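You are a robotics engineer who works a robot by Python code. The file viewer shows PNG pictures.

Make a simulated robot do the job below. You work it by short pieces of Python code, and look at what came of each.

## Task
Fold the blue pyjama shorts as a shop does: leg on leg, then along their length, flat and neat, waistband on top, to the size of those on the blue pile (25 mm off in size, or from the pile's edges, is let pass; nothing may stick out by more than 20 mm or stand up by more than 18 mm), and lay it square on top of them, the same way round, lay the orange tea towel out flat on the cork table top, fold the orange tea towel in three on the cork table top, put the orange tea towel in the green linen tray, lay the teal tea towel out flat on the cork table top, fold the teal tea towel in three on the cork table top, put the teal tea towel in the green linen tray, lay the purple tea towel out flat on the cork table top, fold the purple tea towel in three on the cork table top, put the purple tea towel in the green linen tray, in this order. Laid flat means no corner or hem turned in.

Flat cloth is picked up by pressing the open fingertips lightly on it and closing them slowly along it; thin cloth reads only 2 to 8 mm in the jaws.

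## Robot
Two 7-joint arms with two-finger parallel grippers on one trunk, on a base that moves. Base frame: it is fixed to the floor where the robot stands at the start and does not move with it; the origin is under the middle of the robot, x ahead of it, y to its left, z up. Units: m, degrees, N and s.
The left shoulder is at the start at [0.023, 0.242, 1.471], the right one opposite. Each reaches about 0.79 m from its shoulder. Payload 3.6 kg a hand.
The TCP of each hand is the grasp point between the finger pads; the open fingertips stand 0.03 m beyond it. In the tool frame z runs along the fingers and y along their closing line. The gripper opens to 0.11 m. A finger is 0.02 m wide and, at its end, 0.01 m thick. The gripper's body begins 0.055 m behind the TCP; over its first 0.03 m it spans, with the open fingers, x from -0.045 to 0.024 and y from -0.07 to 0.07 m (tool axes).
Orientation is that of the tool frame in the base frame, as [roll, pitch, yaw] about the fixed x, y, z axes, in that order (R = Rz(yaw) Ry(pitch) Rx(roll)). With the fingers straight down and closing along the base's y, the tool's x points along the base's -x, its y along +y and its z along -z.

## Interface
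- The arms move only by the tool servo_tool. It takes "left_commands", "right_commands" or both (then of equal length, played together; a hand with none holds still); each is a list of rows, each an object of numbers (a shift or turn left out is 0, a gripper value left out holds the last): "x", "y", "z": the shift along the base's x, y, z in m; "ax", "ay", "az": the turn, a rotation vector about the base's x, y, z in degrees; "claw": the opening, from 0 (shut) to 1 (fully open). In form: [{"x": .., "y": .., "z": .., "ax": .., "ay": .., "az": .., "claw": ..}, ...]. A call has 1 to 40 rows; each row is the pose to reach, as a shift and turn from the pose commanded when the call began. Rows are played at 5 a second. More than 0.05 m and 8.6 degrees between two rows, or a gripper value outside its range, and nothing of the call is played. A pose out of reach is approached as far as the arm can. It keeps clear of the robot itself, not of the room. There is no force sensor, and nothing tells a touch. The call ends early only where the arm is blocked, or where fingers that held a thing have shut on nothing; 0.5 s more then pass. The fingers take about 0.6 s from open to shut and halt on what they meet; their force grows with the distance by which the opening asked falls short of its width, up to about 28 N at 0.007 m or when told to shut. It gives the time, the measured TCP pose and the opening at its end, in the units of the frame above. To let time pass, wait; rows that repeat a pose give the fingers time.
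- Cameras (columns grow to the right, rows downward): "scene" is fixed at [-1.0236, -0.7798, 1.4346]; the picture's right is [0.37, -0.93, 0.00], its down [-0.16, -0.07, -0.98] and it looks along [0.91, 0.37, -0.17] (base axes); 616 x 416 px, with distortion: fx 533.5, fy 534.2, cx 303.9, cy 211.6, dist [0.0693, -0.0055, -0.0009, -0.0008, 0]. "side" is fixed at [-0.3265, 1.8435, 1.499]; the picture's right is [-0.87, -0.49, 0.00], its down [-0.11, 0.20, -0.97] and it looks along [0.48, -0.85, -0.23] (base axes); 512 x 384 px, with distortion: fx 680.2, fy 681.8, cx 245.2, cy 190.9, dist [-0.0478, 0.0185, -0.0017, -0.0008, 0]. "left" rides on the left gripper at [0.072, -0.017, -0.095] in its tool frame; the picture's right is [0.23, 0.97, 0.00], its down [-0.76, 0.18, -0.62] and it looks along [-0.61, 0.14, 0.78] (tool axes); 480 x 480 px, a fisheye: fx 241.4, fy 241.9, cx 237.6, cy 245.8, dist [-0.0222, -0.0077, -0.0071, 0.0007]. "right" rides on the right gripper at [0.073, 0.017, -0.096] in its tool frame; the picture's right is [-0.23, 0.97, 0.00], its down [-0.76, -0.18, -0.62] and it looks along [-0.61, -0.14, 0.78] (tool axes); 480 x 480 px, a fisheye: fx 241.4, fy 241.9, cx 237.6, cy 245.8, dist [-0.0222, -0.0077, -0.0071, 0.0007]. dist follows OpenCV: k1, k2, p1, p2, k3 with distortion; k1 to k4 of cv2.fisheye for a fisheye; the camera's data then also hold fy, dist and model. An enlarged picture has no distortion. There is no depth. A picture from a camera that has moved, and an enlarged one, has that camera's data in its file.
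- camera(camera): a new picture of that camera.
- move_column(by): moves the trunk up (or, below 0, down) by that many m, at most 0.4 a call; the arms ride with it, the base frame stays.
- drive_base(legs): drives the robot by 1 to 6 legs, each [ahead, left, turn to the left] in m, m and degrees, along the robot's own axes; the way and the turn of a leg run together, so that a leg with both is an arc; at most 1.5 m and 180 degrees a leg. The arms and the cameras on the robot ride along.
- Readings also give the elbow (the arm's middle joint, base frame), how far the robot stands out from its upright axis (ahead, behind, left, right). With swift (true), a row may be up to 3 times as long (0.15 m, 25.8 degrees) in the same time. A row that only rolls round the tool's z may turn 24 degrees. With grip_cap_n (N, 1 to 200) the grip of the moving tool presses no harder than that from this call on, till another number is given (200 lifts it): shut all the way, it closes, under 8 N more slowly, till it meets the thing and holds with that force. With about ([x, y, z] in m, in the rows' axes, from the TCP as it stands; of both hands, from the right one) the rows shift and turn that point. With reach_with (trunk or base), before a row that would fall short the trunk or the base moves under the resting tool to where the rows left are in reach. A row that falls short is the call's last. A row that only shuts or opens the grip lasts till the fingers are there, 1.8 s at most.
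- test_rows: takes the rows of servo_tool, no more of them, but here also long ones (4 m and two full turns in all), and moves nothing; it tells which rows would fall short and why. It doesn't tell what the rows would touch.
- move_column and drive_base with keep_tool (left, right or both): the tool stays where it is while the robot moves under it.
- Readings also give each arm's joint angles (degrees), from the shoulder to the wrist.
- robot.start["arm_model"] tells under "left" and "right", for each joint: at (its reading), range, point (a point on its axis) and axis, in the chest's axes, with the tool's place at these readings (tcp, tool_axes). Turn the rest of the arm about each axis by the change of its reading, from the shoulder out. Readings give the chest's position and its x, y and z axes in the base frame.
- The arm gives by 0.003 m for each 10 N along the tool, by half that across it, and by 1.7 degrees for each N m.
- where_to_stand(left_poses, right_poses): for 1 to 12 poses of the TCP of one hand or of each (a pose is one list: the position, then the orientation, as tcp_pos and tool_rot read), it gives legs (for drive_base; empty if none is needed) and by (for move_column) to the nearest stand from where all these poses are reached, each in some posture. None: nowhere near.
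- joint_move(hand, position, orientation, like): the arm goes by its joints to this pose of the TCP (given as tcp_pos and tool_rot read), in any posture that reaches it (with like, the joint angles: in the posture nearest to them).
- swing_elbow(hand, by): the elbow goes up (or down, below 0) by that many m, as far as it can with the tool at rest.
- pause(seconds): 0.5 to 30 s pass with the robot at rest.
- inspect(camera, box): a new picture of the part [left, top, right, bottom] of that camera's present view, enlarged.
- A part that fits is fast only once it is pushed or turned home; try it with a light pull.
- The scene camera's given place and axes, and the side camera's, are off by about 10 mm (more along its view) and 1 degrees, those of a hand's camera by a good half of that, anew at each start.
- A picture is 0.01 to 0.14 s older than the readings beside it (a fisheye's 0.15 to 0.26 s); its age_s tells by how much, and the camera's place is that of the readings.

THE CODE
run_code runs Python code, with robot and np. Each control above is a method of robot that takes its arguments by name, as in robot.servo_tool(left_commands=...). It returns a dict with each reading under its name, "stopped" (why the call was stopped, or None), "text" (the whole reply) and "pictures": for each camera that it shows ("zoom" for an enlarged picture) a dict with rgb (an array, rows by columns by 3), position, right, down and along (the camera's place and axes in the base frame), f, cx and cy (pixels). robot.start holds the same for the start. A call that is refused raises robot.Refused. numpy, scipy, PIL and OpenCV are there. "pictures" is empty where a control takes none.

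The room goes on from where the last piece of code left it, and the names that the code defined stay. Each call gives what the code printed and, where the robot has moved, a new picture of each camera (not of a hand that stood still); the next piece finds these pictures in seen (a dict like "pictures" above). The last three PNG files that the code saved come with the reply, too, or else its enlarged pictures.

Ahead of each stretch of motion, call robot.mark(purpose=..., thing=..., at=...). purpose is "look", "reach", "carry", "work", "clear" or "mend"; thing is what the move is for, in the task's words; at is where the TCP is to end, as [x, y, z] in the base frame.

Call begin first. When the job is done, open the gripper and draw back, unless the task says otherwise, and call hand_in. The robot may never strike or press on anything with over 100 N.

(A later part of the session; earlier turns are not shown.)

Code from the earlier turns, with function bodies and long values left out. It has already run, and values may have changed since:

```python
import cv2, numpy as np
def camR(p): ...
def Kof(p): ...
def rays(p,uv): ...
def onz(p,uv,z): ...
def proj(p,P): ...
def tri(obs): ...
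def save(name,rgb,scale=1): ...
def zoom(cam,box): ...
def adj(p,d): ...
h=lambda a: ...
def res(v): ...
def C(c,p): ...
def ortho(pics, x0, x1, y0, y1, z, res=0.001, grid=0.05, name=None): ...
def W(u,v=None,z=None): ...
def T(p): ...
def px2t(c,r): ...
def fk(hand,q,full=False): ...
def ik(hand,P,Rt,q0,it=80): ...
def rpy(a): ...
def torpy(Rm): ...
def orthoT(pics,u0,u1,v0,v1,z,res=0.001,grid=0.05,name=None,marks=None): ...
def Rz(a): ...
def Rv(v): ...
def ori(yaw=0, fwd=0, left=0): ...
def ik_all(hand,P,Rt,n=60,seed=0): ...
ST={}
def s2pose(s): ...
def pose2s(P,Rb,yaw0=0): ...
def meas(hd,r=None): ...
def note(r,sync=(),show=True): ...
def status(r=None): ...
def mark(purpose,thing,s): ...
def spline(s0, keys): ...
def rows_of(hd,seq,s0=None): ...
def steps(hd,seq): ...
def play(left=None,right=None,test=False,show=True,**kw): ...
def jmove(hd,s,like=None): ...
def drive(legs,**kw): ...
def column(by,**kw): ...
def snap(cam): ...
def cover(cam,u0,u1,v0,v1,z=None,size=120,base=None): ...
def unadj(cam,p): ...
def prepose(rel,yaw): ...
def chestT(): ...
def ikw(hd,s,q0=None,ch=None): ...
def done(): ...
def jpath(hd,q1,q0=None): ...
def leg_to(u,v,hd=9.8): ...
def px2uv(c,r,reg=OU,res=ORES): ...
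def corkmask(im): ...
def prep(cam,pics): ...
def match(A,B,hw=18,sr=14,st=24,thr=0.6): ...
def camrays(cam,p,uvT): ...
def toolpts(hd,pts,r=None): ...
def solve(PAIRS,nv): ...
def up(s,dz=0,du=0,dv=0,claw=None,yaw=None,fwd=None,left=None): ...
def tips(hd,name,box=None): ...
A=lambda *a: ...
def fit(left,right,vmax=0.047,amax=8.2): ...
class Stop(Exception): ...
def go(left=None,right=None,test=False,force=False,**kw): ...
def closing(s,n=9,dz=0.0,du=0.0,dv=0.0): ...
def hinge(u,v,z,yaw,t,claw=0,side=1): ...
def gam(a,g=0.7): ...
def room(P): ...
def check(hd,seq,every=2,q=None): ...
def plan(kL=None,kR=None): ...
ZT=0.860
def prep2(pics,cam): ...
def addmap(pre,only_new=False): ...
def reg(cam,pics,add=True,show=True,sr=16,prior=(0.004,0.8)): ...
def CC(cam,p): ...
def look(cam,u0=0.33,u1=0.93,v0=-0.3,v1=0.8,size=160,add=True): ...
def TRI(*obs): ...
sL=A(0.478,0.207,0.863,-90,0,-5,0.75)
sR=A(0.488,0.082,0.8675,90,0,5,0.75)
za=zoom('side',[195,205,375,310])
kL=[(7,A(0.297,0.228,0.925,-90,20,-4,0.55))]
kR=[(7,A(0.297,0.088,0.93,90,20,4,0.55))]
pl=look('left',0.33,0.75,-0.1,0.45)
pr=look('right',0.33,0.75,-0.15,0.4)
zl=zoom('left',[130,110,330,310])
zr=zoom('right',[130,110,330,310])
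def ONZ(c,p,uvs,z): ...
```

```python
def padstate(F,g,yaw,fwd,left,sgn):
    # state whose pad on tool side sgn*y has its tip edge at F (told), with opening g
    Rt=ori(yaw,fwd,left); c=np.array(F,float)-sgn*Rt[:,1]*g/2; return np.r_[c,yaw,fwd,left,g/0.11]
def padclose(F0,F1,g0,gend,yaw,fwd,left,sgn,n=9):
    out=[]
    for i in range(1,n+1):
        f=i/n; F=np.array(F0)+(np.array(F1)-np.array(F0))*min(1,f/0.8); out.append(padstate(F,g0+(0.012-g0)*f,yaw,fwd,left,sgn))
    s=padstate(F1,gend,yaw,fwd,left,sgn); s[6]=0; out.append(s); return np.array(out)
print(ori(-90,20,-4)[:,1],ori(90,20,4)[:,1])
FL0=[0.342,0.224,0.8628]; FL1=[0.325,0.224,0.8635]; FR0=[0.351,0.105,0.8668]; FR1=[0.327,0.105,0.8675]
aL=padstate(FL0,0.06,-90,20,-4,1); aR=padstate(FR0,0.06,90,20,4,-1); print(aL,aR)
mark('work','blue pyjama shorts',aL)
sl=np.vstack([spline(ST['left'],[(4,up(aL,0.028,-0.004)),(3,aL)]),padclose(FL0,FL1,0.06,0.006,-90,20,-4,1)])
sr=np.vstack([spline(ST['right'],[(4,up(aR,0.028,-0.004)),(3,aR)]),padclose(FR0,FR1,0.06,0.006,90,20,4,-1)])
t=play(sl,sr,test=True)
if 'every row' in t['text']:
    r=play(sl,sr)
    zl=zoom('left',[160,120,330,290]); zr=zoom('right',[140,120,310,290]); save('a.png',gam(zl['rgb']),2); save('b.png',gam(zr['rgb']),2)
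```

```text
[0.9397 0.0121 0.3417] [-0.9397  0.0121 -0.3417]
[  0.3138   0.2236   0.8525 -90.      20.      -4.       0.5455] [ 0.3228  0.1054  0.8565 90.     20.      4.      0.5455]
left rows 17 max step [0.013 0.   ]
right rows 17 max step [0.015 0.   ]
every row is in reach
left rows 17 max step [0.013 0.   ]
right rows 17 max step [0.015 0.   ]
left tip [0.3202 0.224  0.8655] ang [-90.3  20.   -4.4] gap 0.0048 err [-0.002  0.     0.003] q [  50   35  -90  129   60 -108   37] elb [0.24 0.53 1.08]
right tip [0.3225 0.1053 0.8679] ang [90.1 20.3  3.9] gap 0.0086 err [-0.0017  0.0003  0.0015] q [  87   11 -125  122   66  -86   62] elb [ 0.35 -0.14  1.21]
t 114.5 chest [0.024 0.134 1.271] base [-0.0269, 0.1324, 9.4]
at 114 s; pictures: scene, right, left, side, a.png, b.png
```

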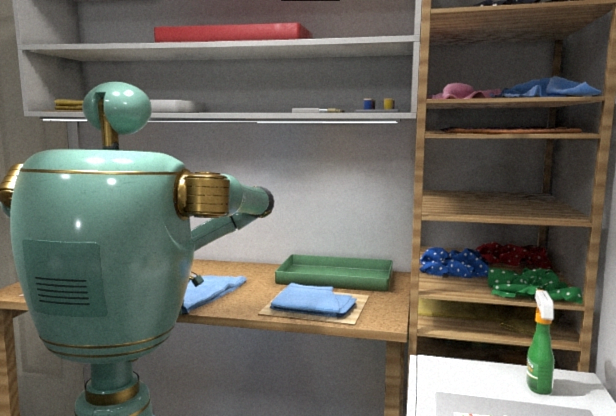

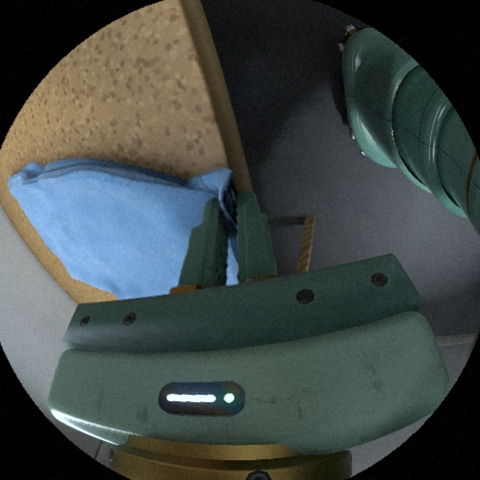

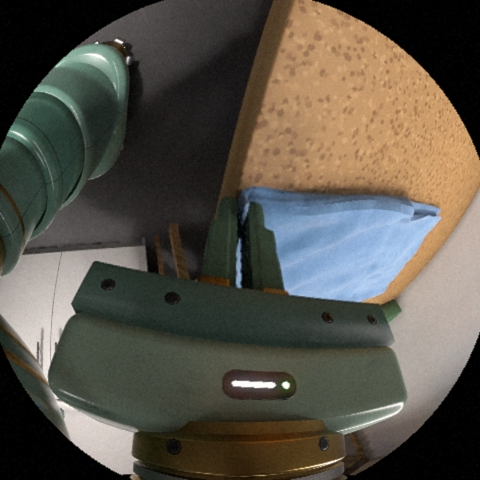

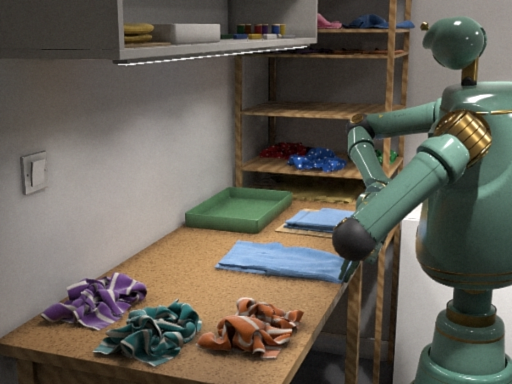

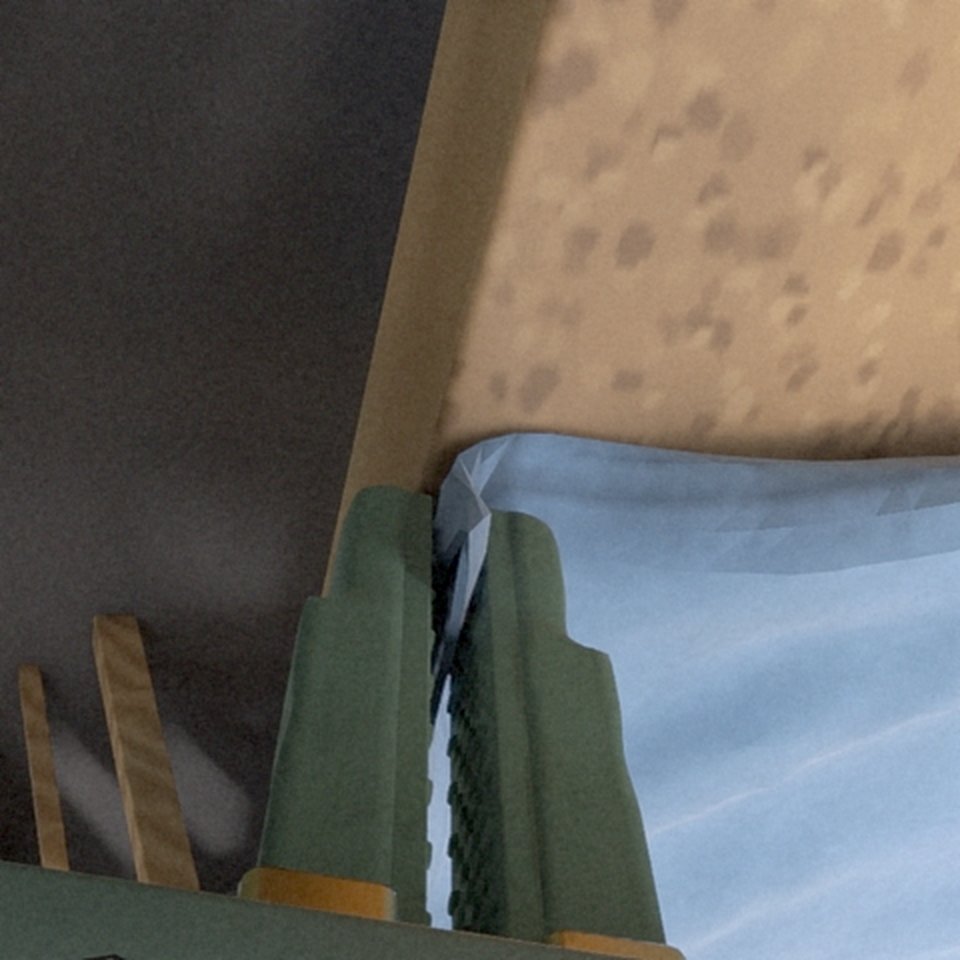

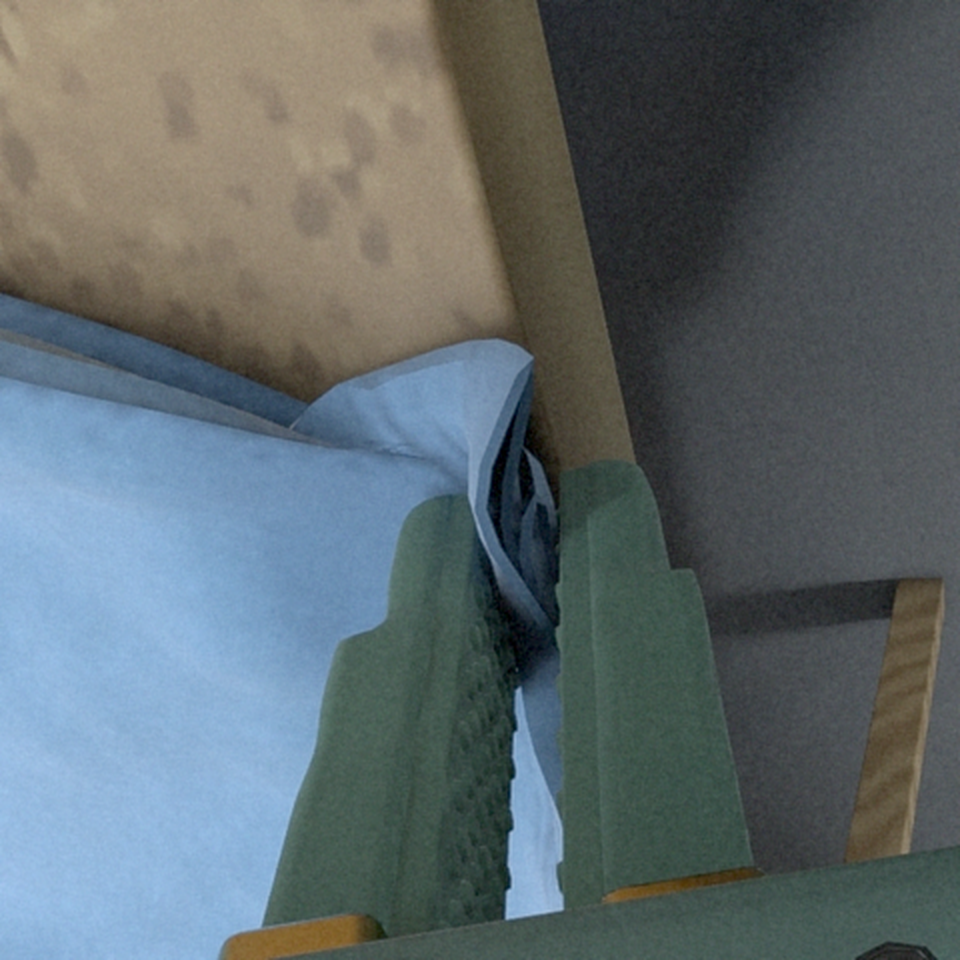

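```python
mark('work','blue pyjama shorts',A(0.53,0.224,1.01))
kL=[(4,A(0.335,0.224,0.925,-90,18,-4,0)),(6,A(0.415,0.225,1.005,-90,8,-4,0))]
kR=[(4,A(0.337,0.105,0.929,90,18,4,0)),(6,A(0.417,0.105,1.009,90,8,4,0))]
r=go(kL,kR)
r=drive([[0.115,0,0]])
pl=look('left',0.33,0.85,-0.1,0.45); pr=look('right',0.33,0.85,-0.15,0.4)
a=orthoT(pl,0.35,0.80,-0.1,0.35,ZT+0.008,0.0006,0.05,'a.png')
b=orthoT(pr,0.35,0.80,-0.1,0.35,ZT+0.008,0.0006,0.05,'c.png')
za=zoom('side',[175,170,375,310]); save('b.png',za['rgb'],2)
```

```text
every row is in reach
left rows 10 max step [0.024 2.087]
right rows 10 max step [0.024 2.087]
left tip [0.4144 0.2251 1.0049] ang [-90.1   8.2  -4.1] gap 0.0046 err [-0.0006  0.0001 -0.0001] q [  73   32  -74  116  107 -118   29] elb [0.31 0.52 1.17]
right tip [0.4166 0.105  1.0096] ang [89.8  8.2  4.1] gap 0.0084 err [-0.0004  0.      0.0006] q [ 105   19 -109  109  108  -80   24] elb [ 0.34 -0.18  1.31]
t 117.2 chest [0.025 0.135 1.271] base [-0.0268, 0.1324, 9.4]
left tip [0.531  0.225  1.0053] ang [-90.1   8.2  -4.1] gap 0.0046 err [0. 0. 0.] q [  73   32  -74  116  107 -118   29] elb [0.42 0.52 1.18]
right tip [0.5327 0.1049 1.0093] ang [89.8  8.2  4.1] gap 0.0084 err [0. 0. 0.] q [ 105   19 -109  109  108  -80   24] elb [ 0.46 -0.18  1.31]
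t 119.2 chest [0.141 0.134 1.271] base [0.0849, 0.1515, 9.9]
left reg n 441 med 0.14 mm; rot [-0.36  0.3  -0.06] true-told tip mm [-4.8 -1.1  2.6]
right reg n 337 med 0.17 mm; rot [0.18 0.23 0.31] true-told tip mm [-5.2  0.  -2.3]
at 119 s; pictures: scene, right, left, side, a.png, c.png, b.png
```

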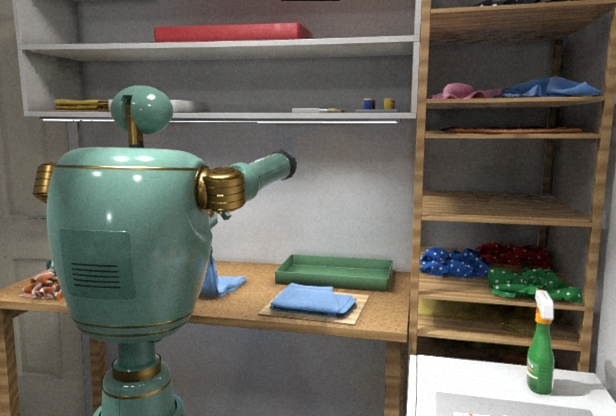

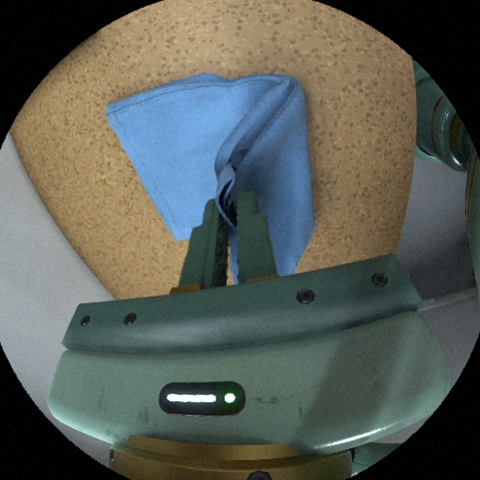

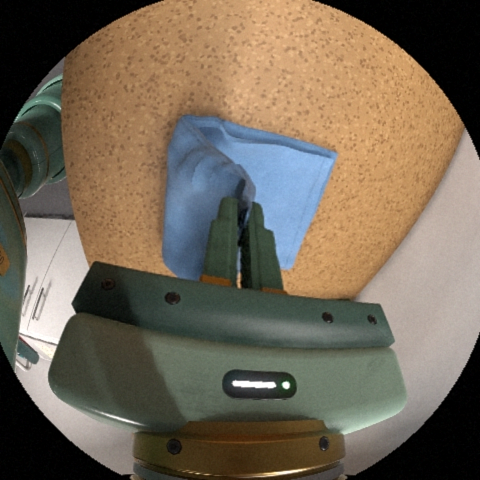

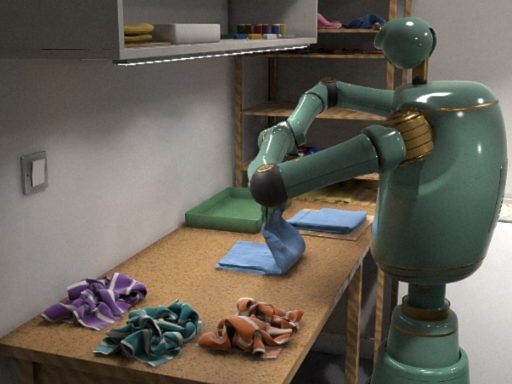

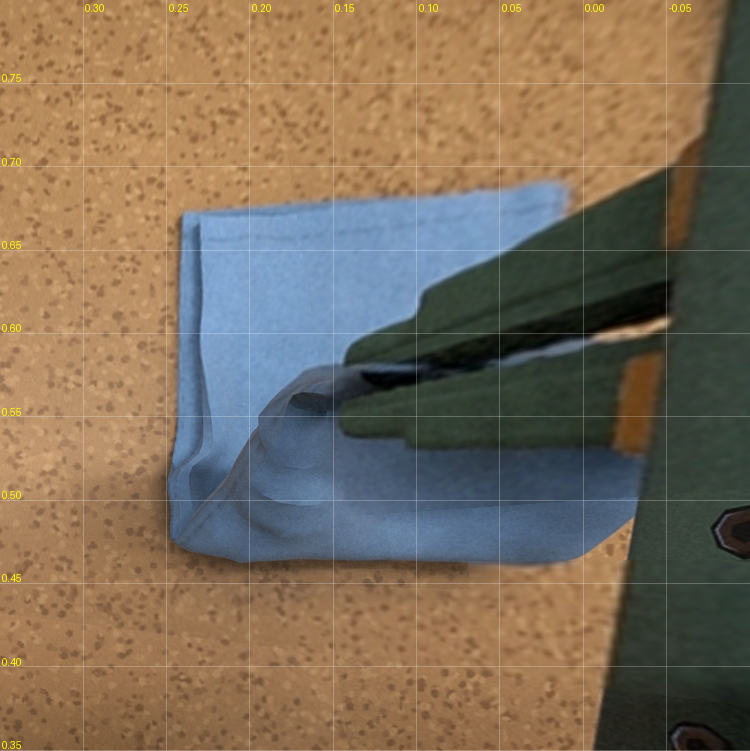

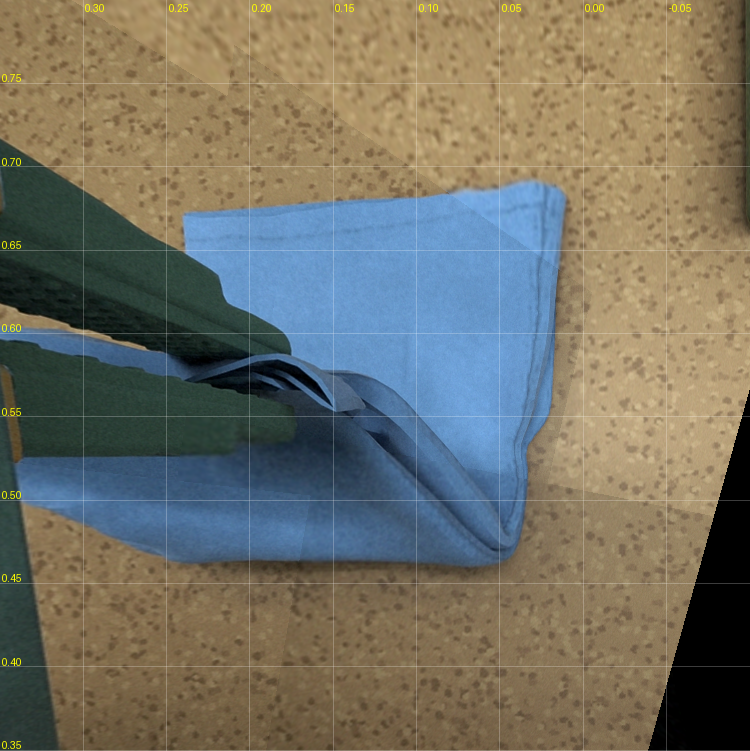

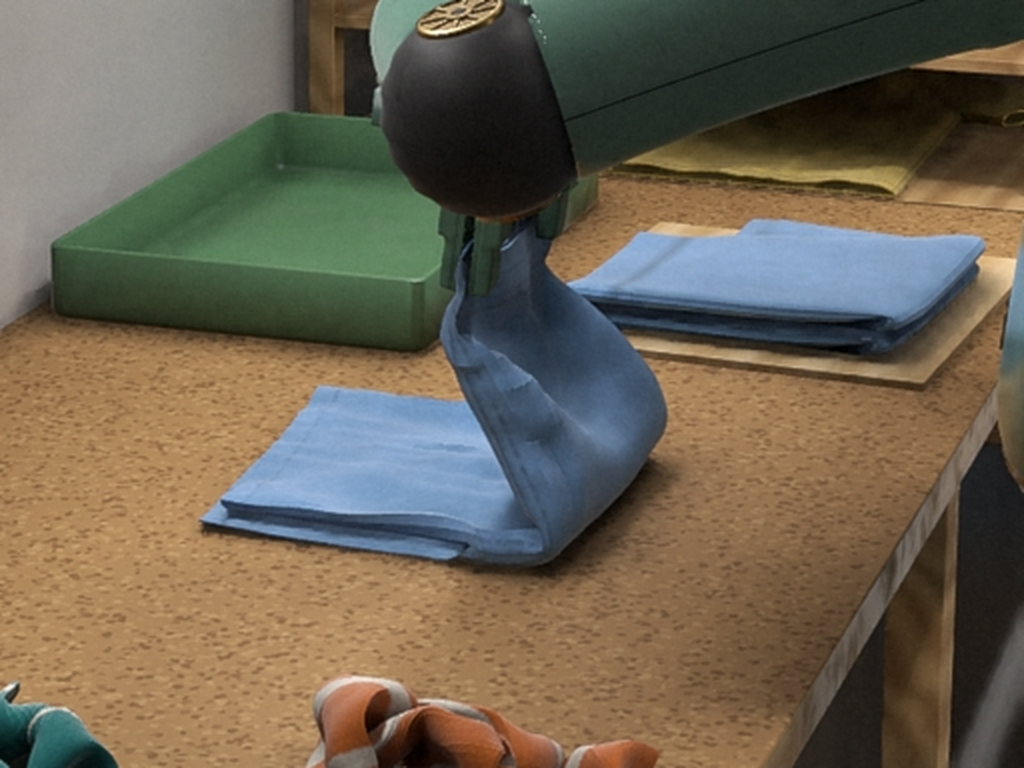

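```python
kL=[(5,A(0.545,0.231,1.055,-89,2,-4,0)),(5,A(0.635,0.238,1.008,-88,0,-4,0)),(7,A(0.697,0.243,0.882,-87,5,-4,0))]
kR=[(5,A(0.549,0.111,1.059,91,2,4,0)),(5,A(0.641,0.118,1.012,92,0,4,0)),(7,A(0.704,0.123,0.886,93,9,4,0))]
mark('work','blue pyjama shorts',kL[-1][1])
r=go(kL,kR)
pl=look('left',0.33,0.85,-0.1,0.45); pr=look('right',0.33,0.85,-0.15,0.4)
a=orthoT(pl,0.40,0.85,-0.1,0.35,ZT+0.012,0.0006,0.05,'a.png')
b=orthoT(pr,0.40,0.85,-0.1,0.35,ZT+0.012,0.0006,0.05,'c.png')
za=zoom('side',[175,190,335,310]); save('b.png',za['rgb'],2)
```

```text
every row is in reach
left rows 17 max step [0.025 1.515]
right rows 17 max step [0.026 1.762]
left tip [0.6961 0.2428 0.8822] ang [-87.2   5.1  -4. ] gap 0.0046 err [-0.0009 -0.0002  0.0002] q [ 66  13 -67  57  87 -97 -19] elb [0.44 0.42 1.13]
right tip [0.7032 0.1231 0.8862] ang [92.9  9.   3.8] gap 0.0084 err [-0.0008  0.0001  0.0002] q [  83   -1 -105   45  108  -73  -23] elb [ 0.46 -0.07  1.2 ]
t 123.3 chest [0.14  0.135 1.271] base [0.0847, 0.1514, 9.9]
left reg n 216 med 0.1 mm; rot [-0.48  0.05  0.03] true-told tip mm [-2.1 -2.3  3.2]
right reg n 142 med 0.14 mm; rot [0.22 0.11 0.32] true-told tip mm [-5.5  1.6 -2.1]
at 123 s; pictures: scene, right, left, side, a.png, c.png, b.png
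```

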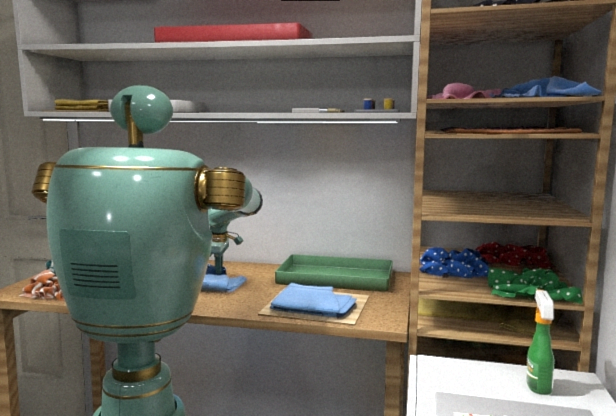

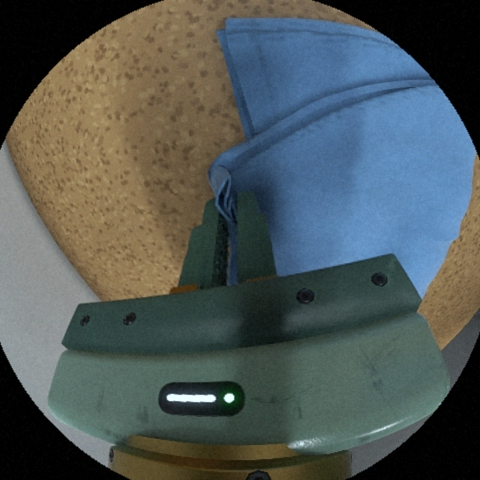

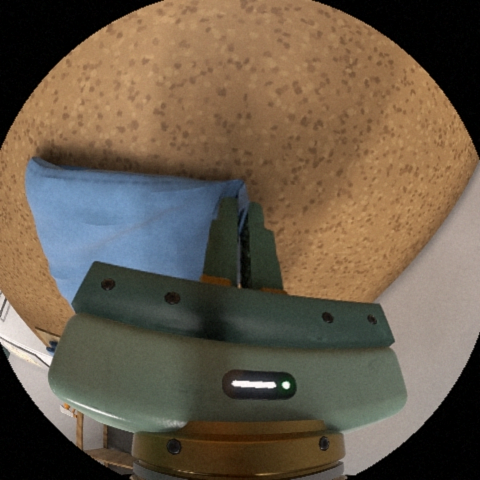

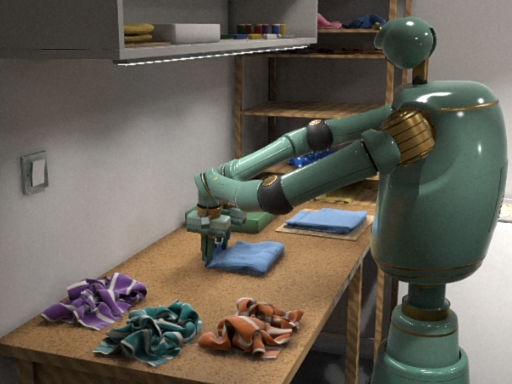

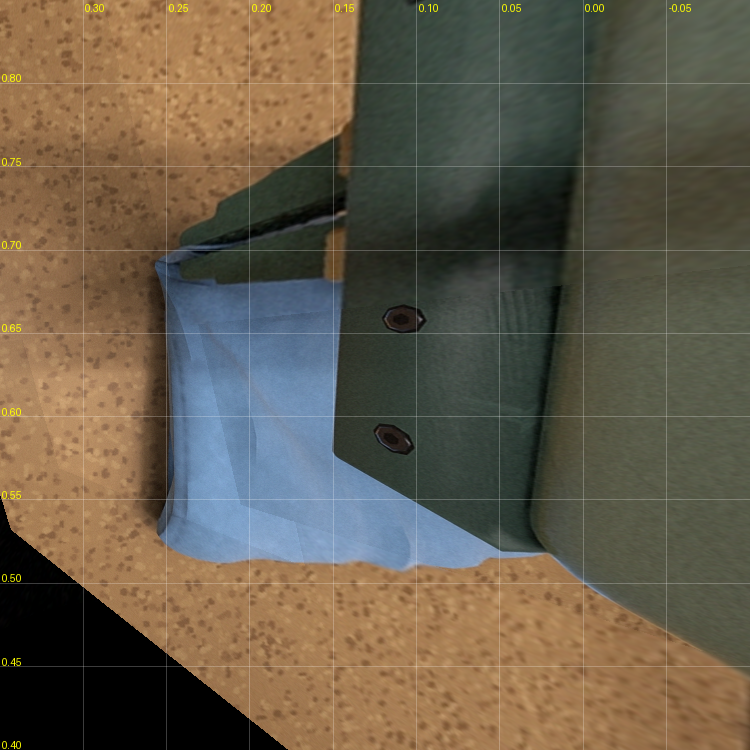

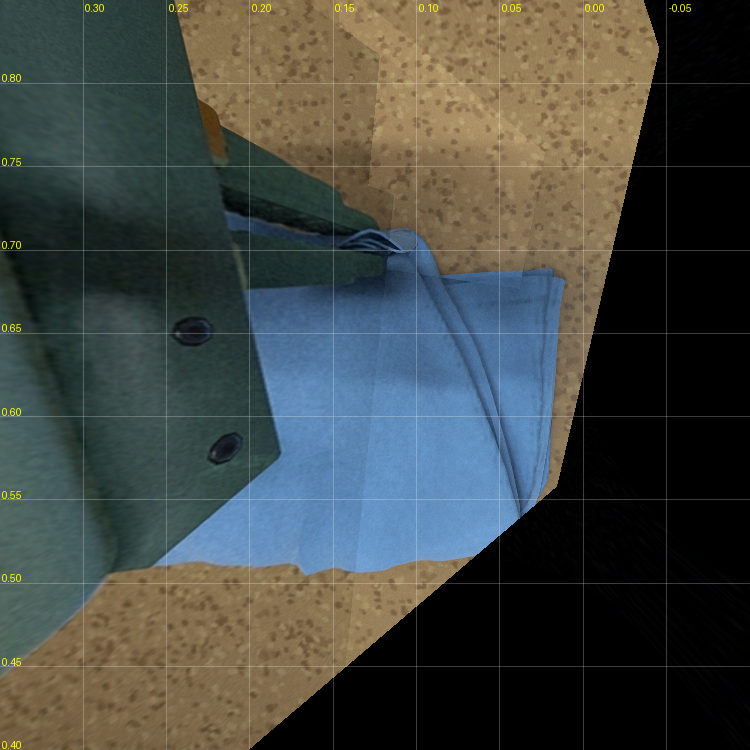

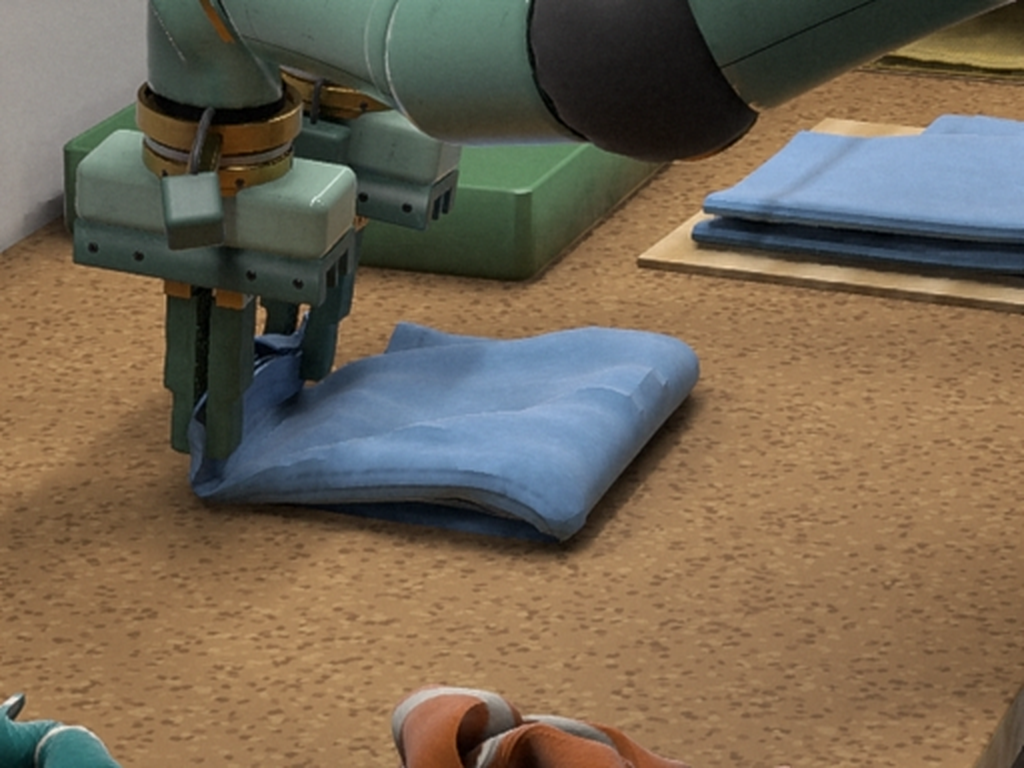

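```python
kL=[(3,padstate([0.697,0.243,0.882],0.05,-87,8,-4,-1)),(4,padstate([0.728,0.2445,0.866],0.05,-87,12,-4,-1)),(3,padstate([0.722,0.2445,0.915],0.05,-87,12,-4,-1)),(9,A(0.56,0.245,1.0,-88,4,-4,0.65))]
kR=[(3,padstate([0.702,0.123,0.886],0.05,93,14,4,1)),(4,padstate([0.734,0.125,0.870],0.05,93,19,4,1)),(3,padstate([0.728,0.125,0.919],0.05,93,18,4,1)),(9,A(0.56,0.055,1.0,92,4,4,0.65))]
mark('clear','blue pyjama shorts',kL[-1][1])
r=go(kL,kR)
pl=look('left',0.33,0.85,-0.1,0.45); pr=look('right',0.33,0.85,-0.15,0.4)
a=orthoT(pl,0.40,0.85,-0.1,0.35,ZT+0.012,0.0006,0.05,'a.png')
b=orthoT(pr,0.40,0.85,-0.1,0.35,ZT+0.012,0.0006,0.05,'c.png')
za=zoom('side',[190,215,300,298]); save('b.png',za['rgb'],2)
```

```text
every row is in reach
left rows 19 max step [0.029 1.312]
right rows 19 max step [0.031 2.029]
left tip [0.5597 0.2446 0.9999] ang [-88.    3.9  -4.2] gap 0.0716 err [-0.0003 -0.0004 -0.0001] q [  72   32  -72  107  111 -118   22] elb [0.42 0.52 1.17]
right tip [0.5596 0.0545 1.0002] ang [91.9  4.2  4.1] gap 0.0716 err [-0.0004 -0.0005  0.0002] q [ 104   26 -110  105  113  -80    8] elb [ 0.45 -0.22  1.3 ]
t 127.6 chest [0.141 0.135 1.272] base [0.0847, 0.1514, 9.9]
left reg n 351 med 0.12 mm; rot [-0.4   0.03 -0.04] true-told tip mm [-4.1 -1.6  3.7]
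right reg n 258 med 0.16 mm; rot [0.23 0.02 0.27] true-told tip mm [-3.7  0.3 -1.5]
at 128 s; pictures: scene, right, left, side, a.png, c.png, b.png
```

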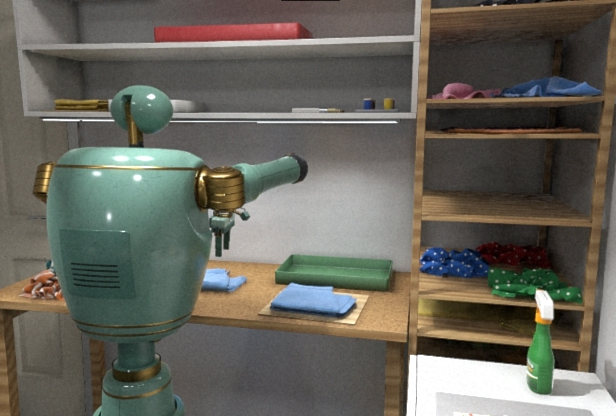

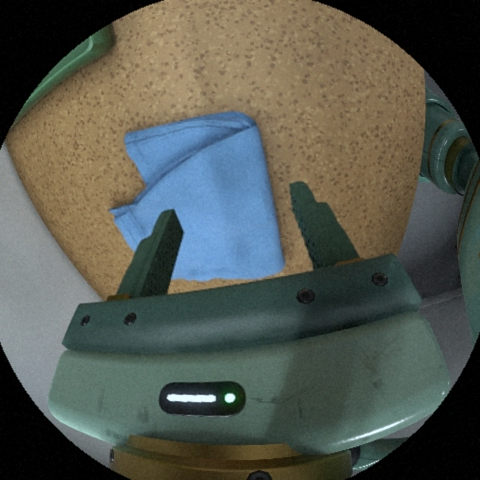

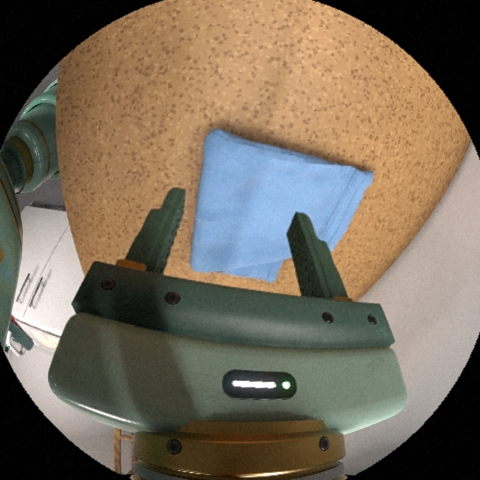

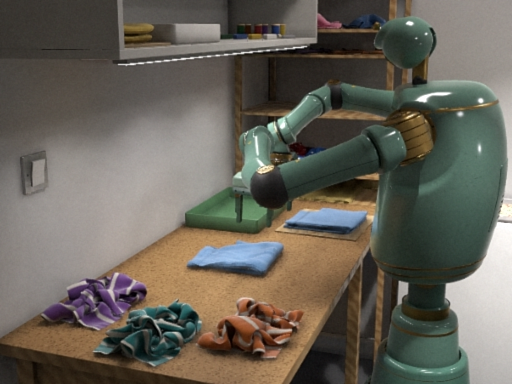

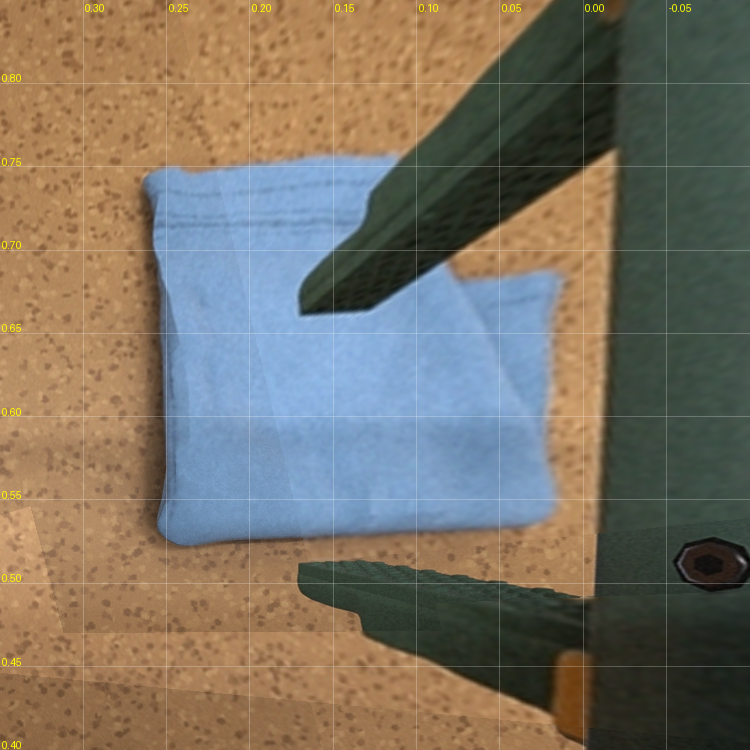

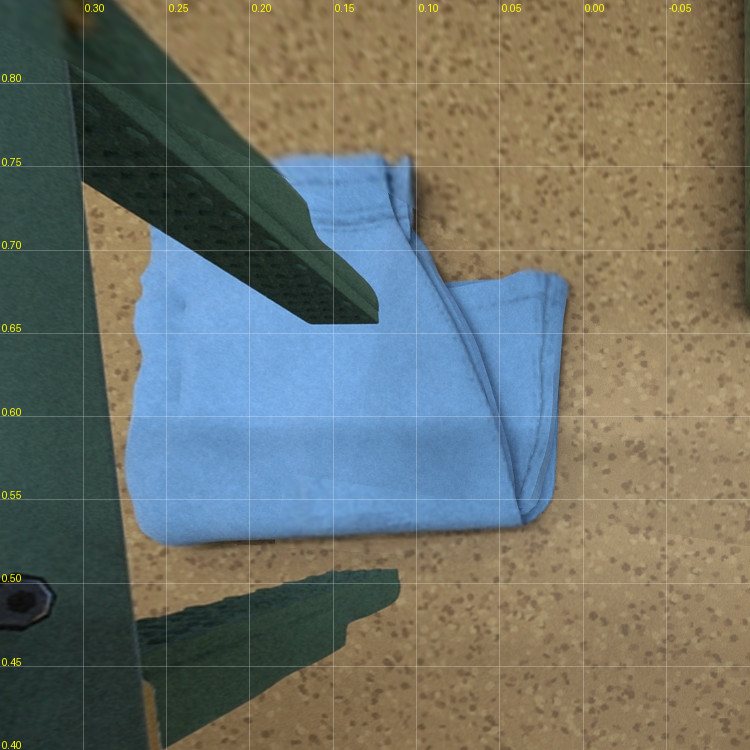

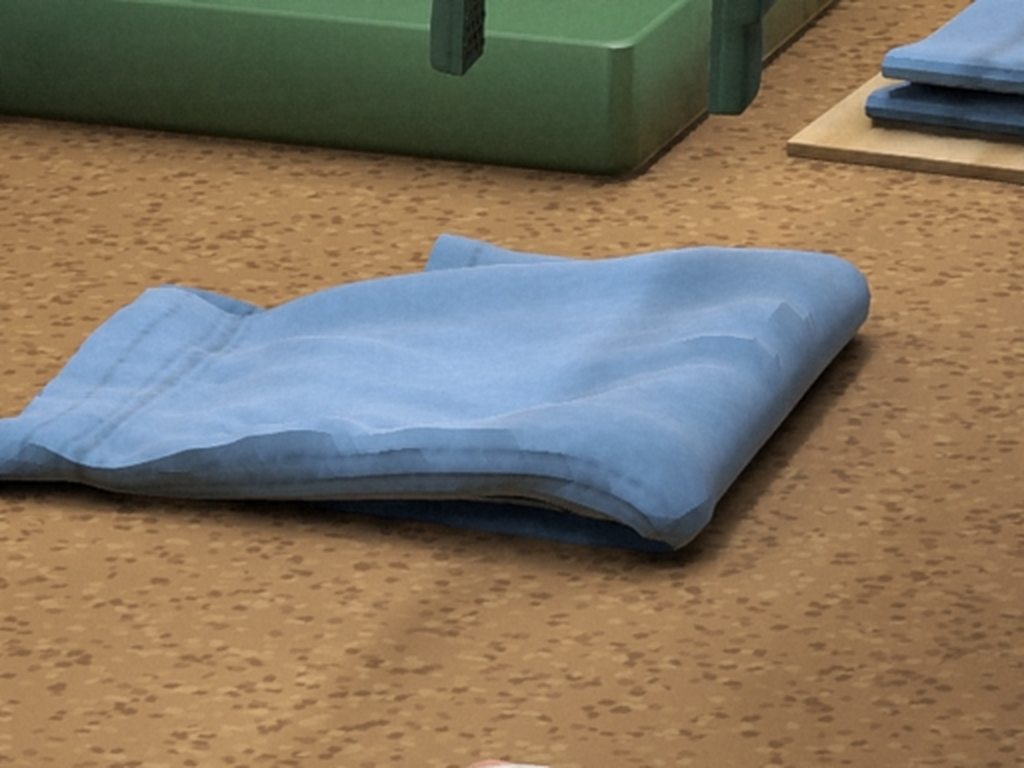

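```python
FL0=[0.570,0.218,0.8655]; FL1=[0.560,0.2175,0.8660]; FR0=[0.579,0.066,0.8705]; FR1=[0.569,0.0655,0.8710]
aL=padstate(FL0,0.062,-87,5,0,1); aR=padstate(FR0,0.062,93,5,0,-1)
mark('reach','blue pyjama shorts',aL)
sl=np.vstack([spline(ST['left'],[(5,up(aL,0.045)),(4,aL)]),padclose(FL0,FL1,0.062,0.012,-87,5,0,1)])
sr=np.vstack([spline(ST['right'],[(5,up(aR,0.045)),(4,aR)]),padclose(FR0,FR1,0.062,0.012,93,5,0,-1)])
t=play(sl,sr,test=True)
if 'every row' in t['text']:
    r=play(sl,sr)
    zl=zoom('left',[160,120,330,290]); zr=zoom('right',[140,120,310,290]); save('a.png',gam(zl['rgb']),2); save('b.png',gam(zr['rgb']),2)
    save('c.png',zoom('side',[190,205,310,295])['rgb'],2)
```

```text
left rows 19 max step [0.023 1.094]
right rows 19 max step [0.021 1.115]
every row is in reach
left rows 19 max step [0.023 1.094]
right rows 19 max step [0.021 1.115]
left tip [0.5517 0.2164 0.8685] ang [-87.    5.2  -0.3] gap 0.0082 err [-0.0023 -0.0008  0.003 ] q [  58   24  -76   96   87 -108   16] elb [0.4  0.48 1.1 ]
right tip [0.561  0.0666 0.8737] ang [93.2  5.1 -0. ] gap 0.0116 err [-0.0021  0.0015  0.0032] q [  90   18 -116   93   97  -72    8] elb [ 0.46 -0.18  1.23]
t 132.3 chest [0.139 0.135 1.271] base [0.0847, 0.1514, 9.9]
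at 132 s; pictures: scene, right, left, side, a.png, b.png, c.png
```

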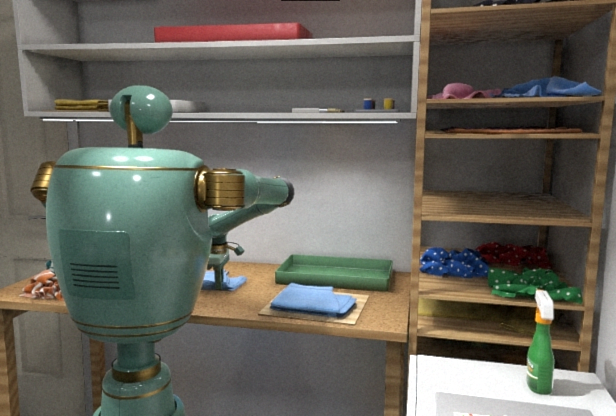

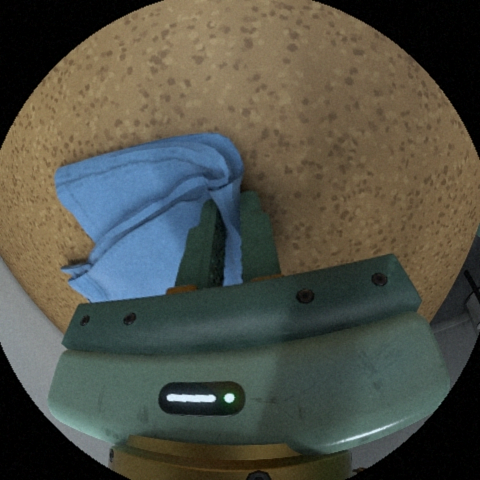

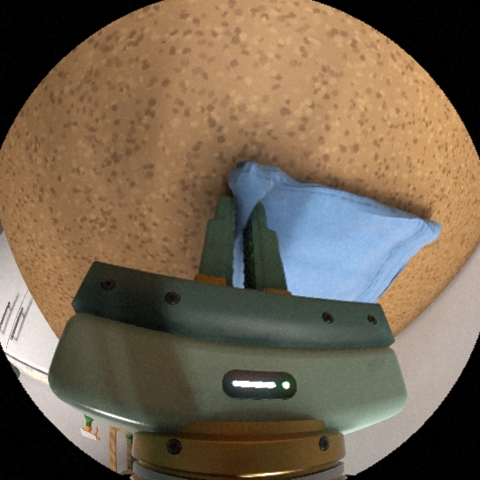

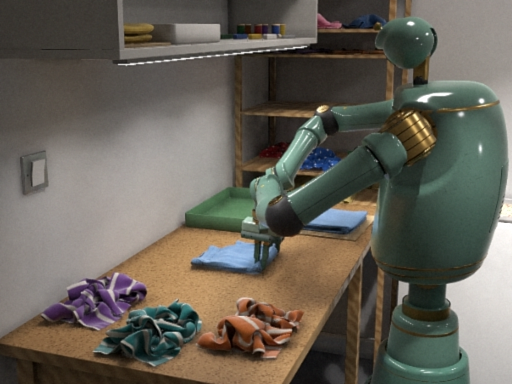

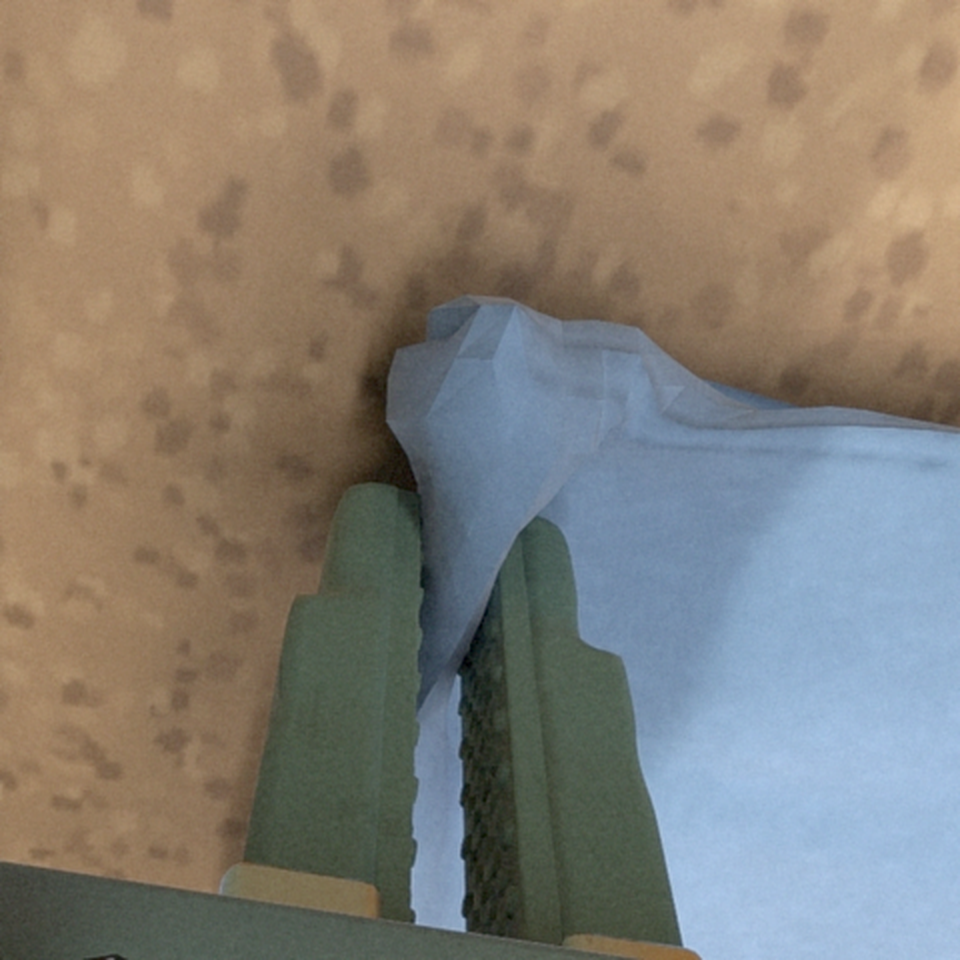

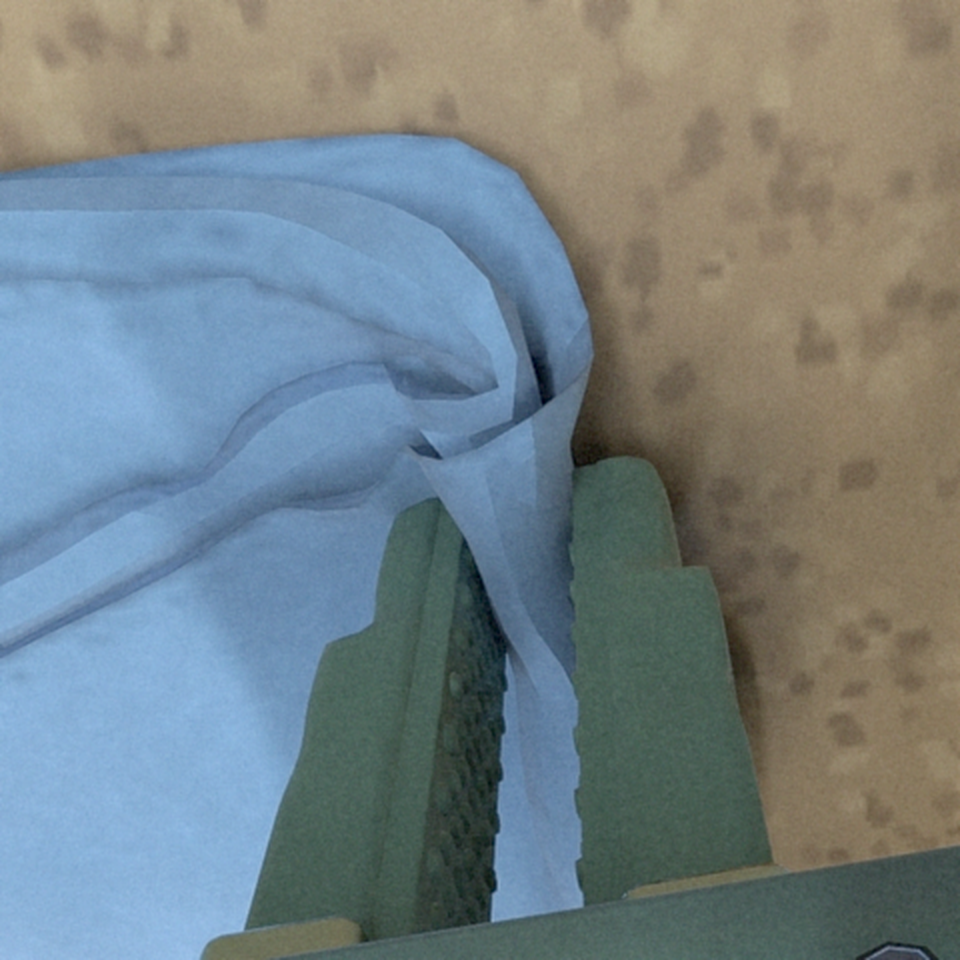

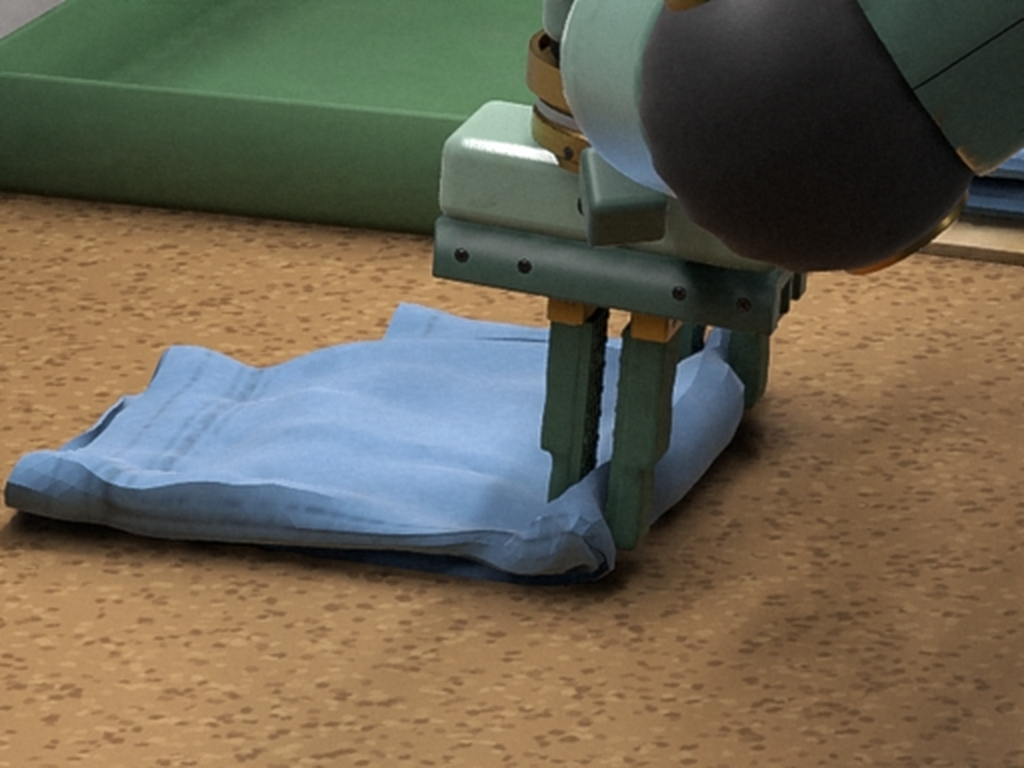

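```python
mark('carry','blue pyjama shorts',A(0.59,-0.21,1.11))
kL=[(4,A(0.562,0.217,0.93,-87,8,0,0)),(9,A(0.62,0.20,1.115,-89,20,0,0))]
kR=[(4,A(0.570,0.065,0.935,93,8,0,0)),(9,A(0.623,0.047,1.12,91,20,0,0))]
r=go(kL,kR)
save('a.png',zoom('side',[170,140,350,275])['rgb'],2)
print(meas('left')[6],meas('right')[6])
if min(meas('left')[6],meas('right')[6])>0.005:
    r=drive([leg_to(-0.02,-0.14)])
    save('b.png',zoom('scene',[220,140,440,330])['rgb'],1.6); save('c.png',zoom('side',[230,110,410,245])['rgb'],2)
```

```text
every row is in reach
left rows 13 max step [0.026 1.662]
right rows 13 max step [0.026 1.662]
left tip [0.6193 0.1992 1.1149] ang [-88.9  19.9   0.1] gap 0.0068 err [-0.0007 -0.0008 -0.0001] q [  88   22  -72  101  112 -127   30] elb [0.46 0.46 1.24]
right tip [0.6228 0.0469 1.1206] ang [91.2 19.8  0.1] gap 0.007 err [-0.0002 -0.0001  0.0006] q [ 117   25 -107  103  114  -88   12] elb [ 0.43 -0.22  1.37]
t 135.5 chest [0.141 0.134 1.271] base [0.0847, 0.1514, 9.9]
0.0068 0.007
left tip [ 0.491  -0.0771  1.1149] ang [-89.   19.8  -0.1] gap 0.0068 err [0. 0. 0.] q [  88   22  -72  101  112 -127   29] elb [0.33 0.19 1.24]
right tip [ 0.4934 -0.2298  1.1197] ang [91.1 19.8  0.1] gap 0.007 err [0. 0. 0.] q [ 117   25 -107  103  114  -88   12] elb [ 0.3  -0.49  1.37]
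t 138.7 chest [ 0.012 -0.142  1.271] base [0.0075, -0.1429, 9.6]
at 139 s; pictures: scene, right, left, side, a.png, b.png, c.png
```

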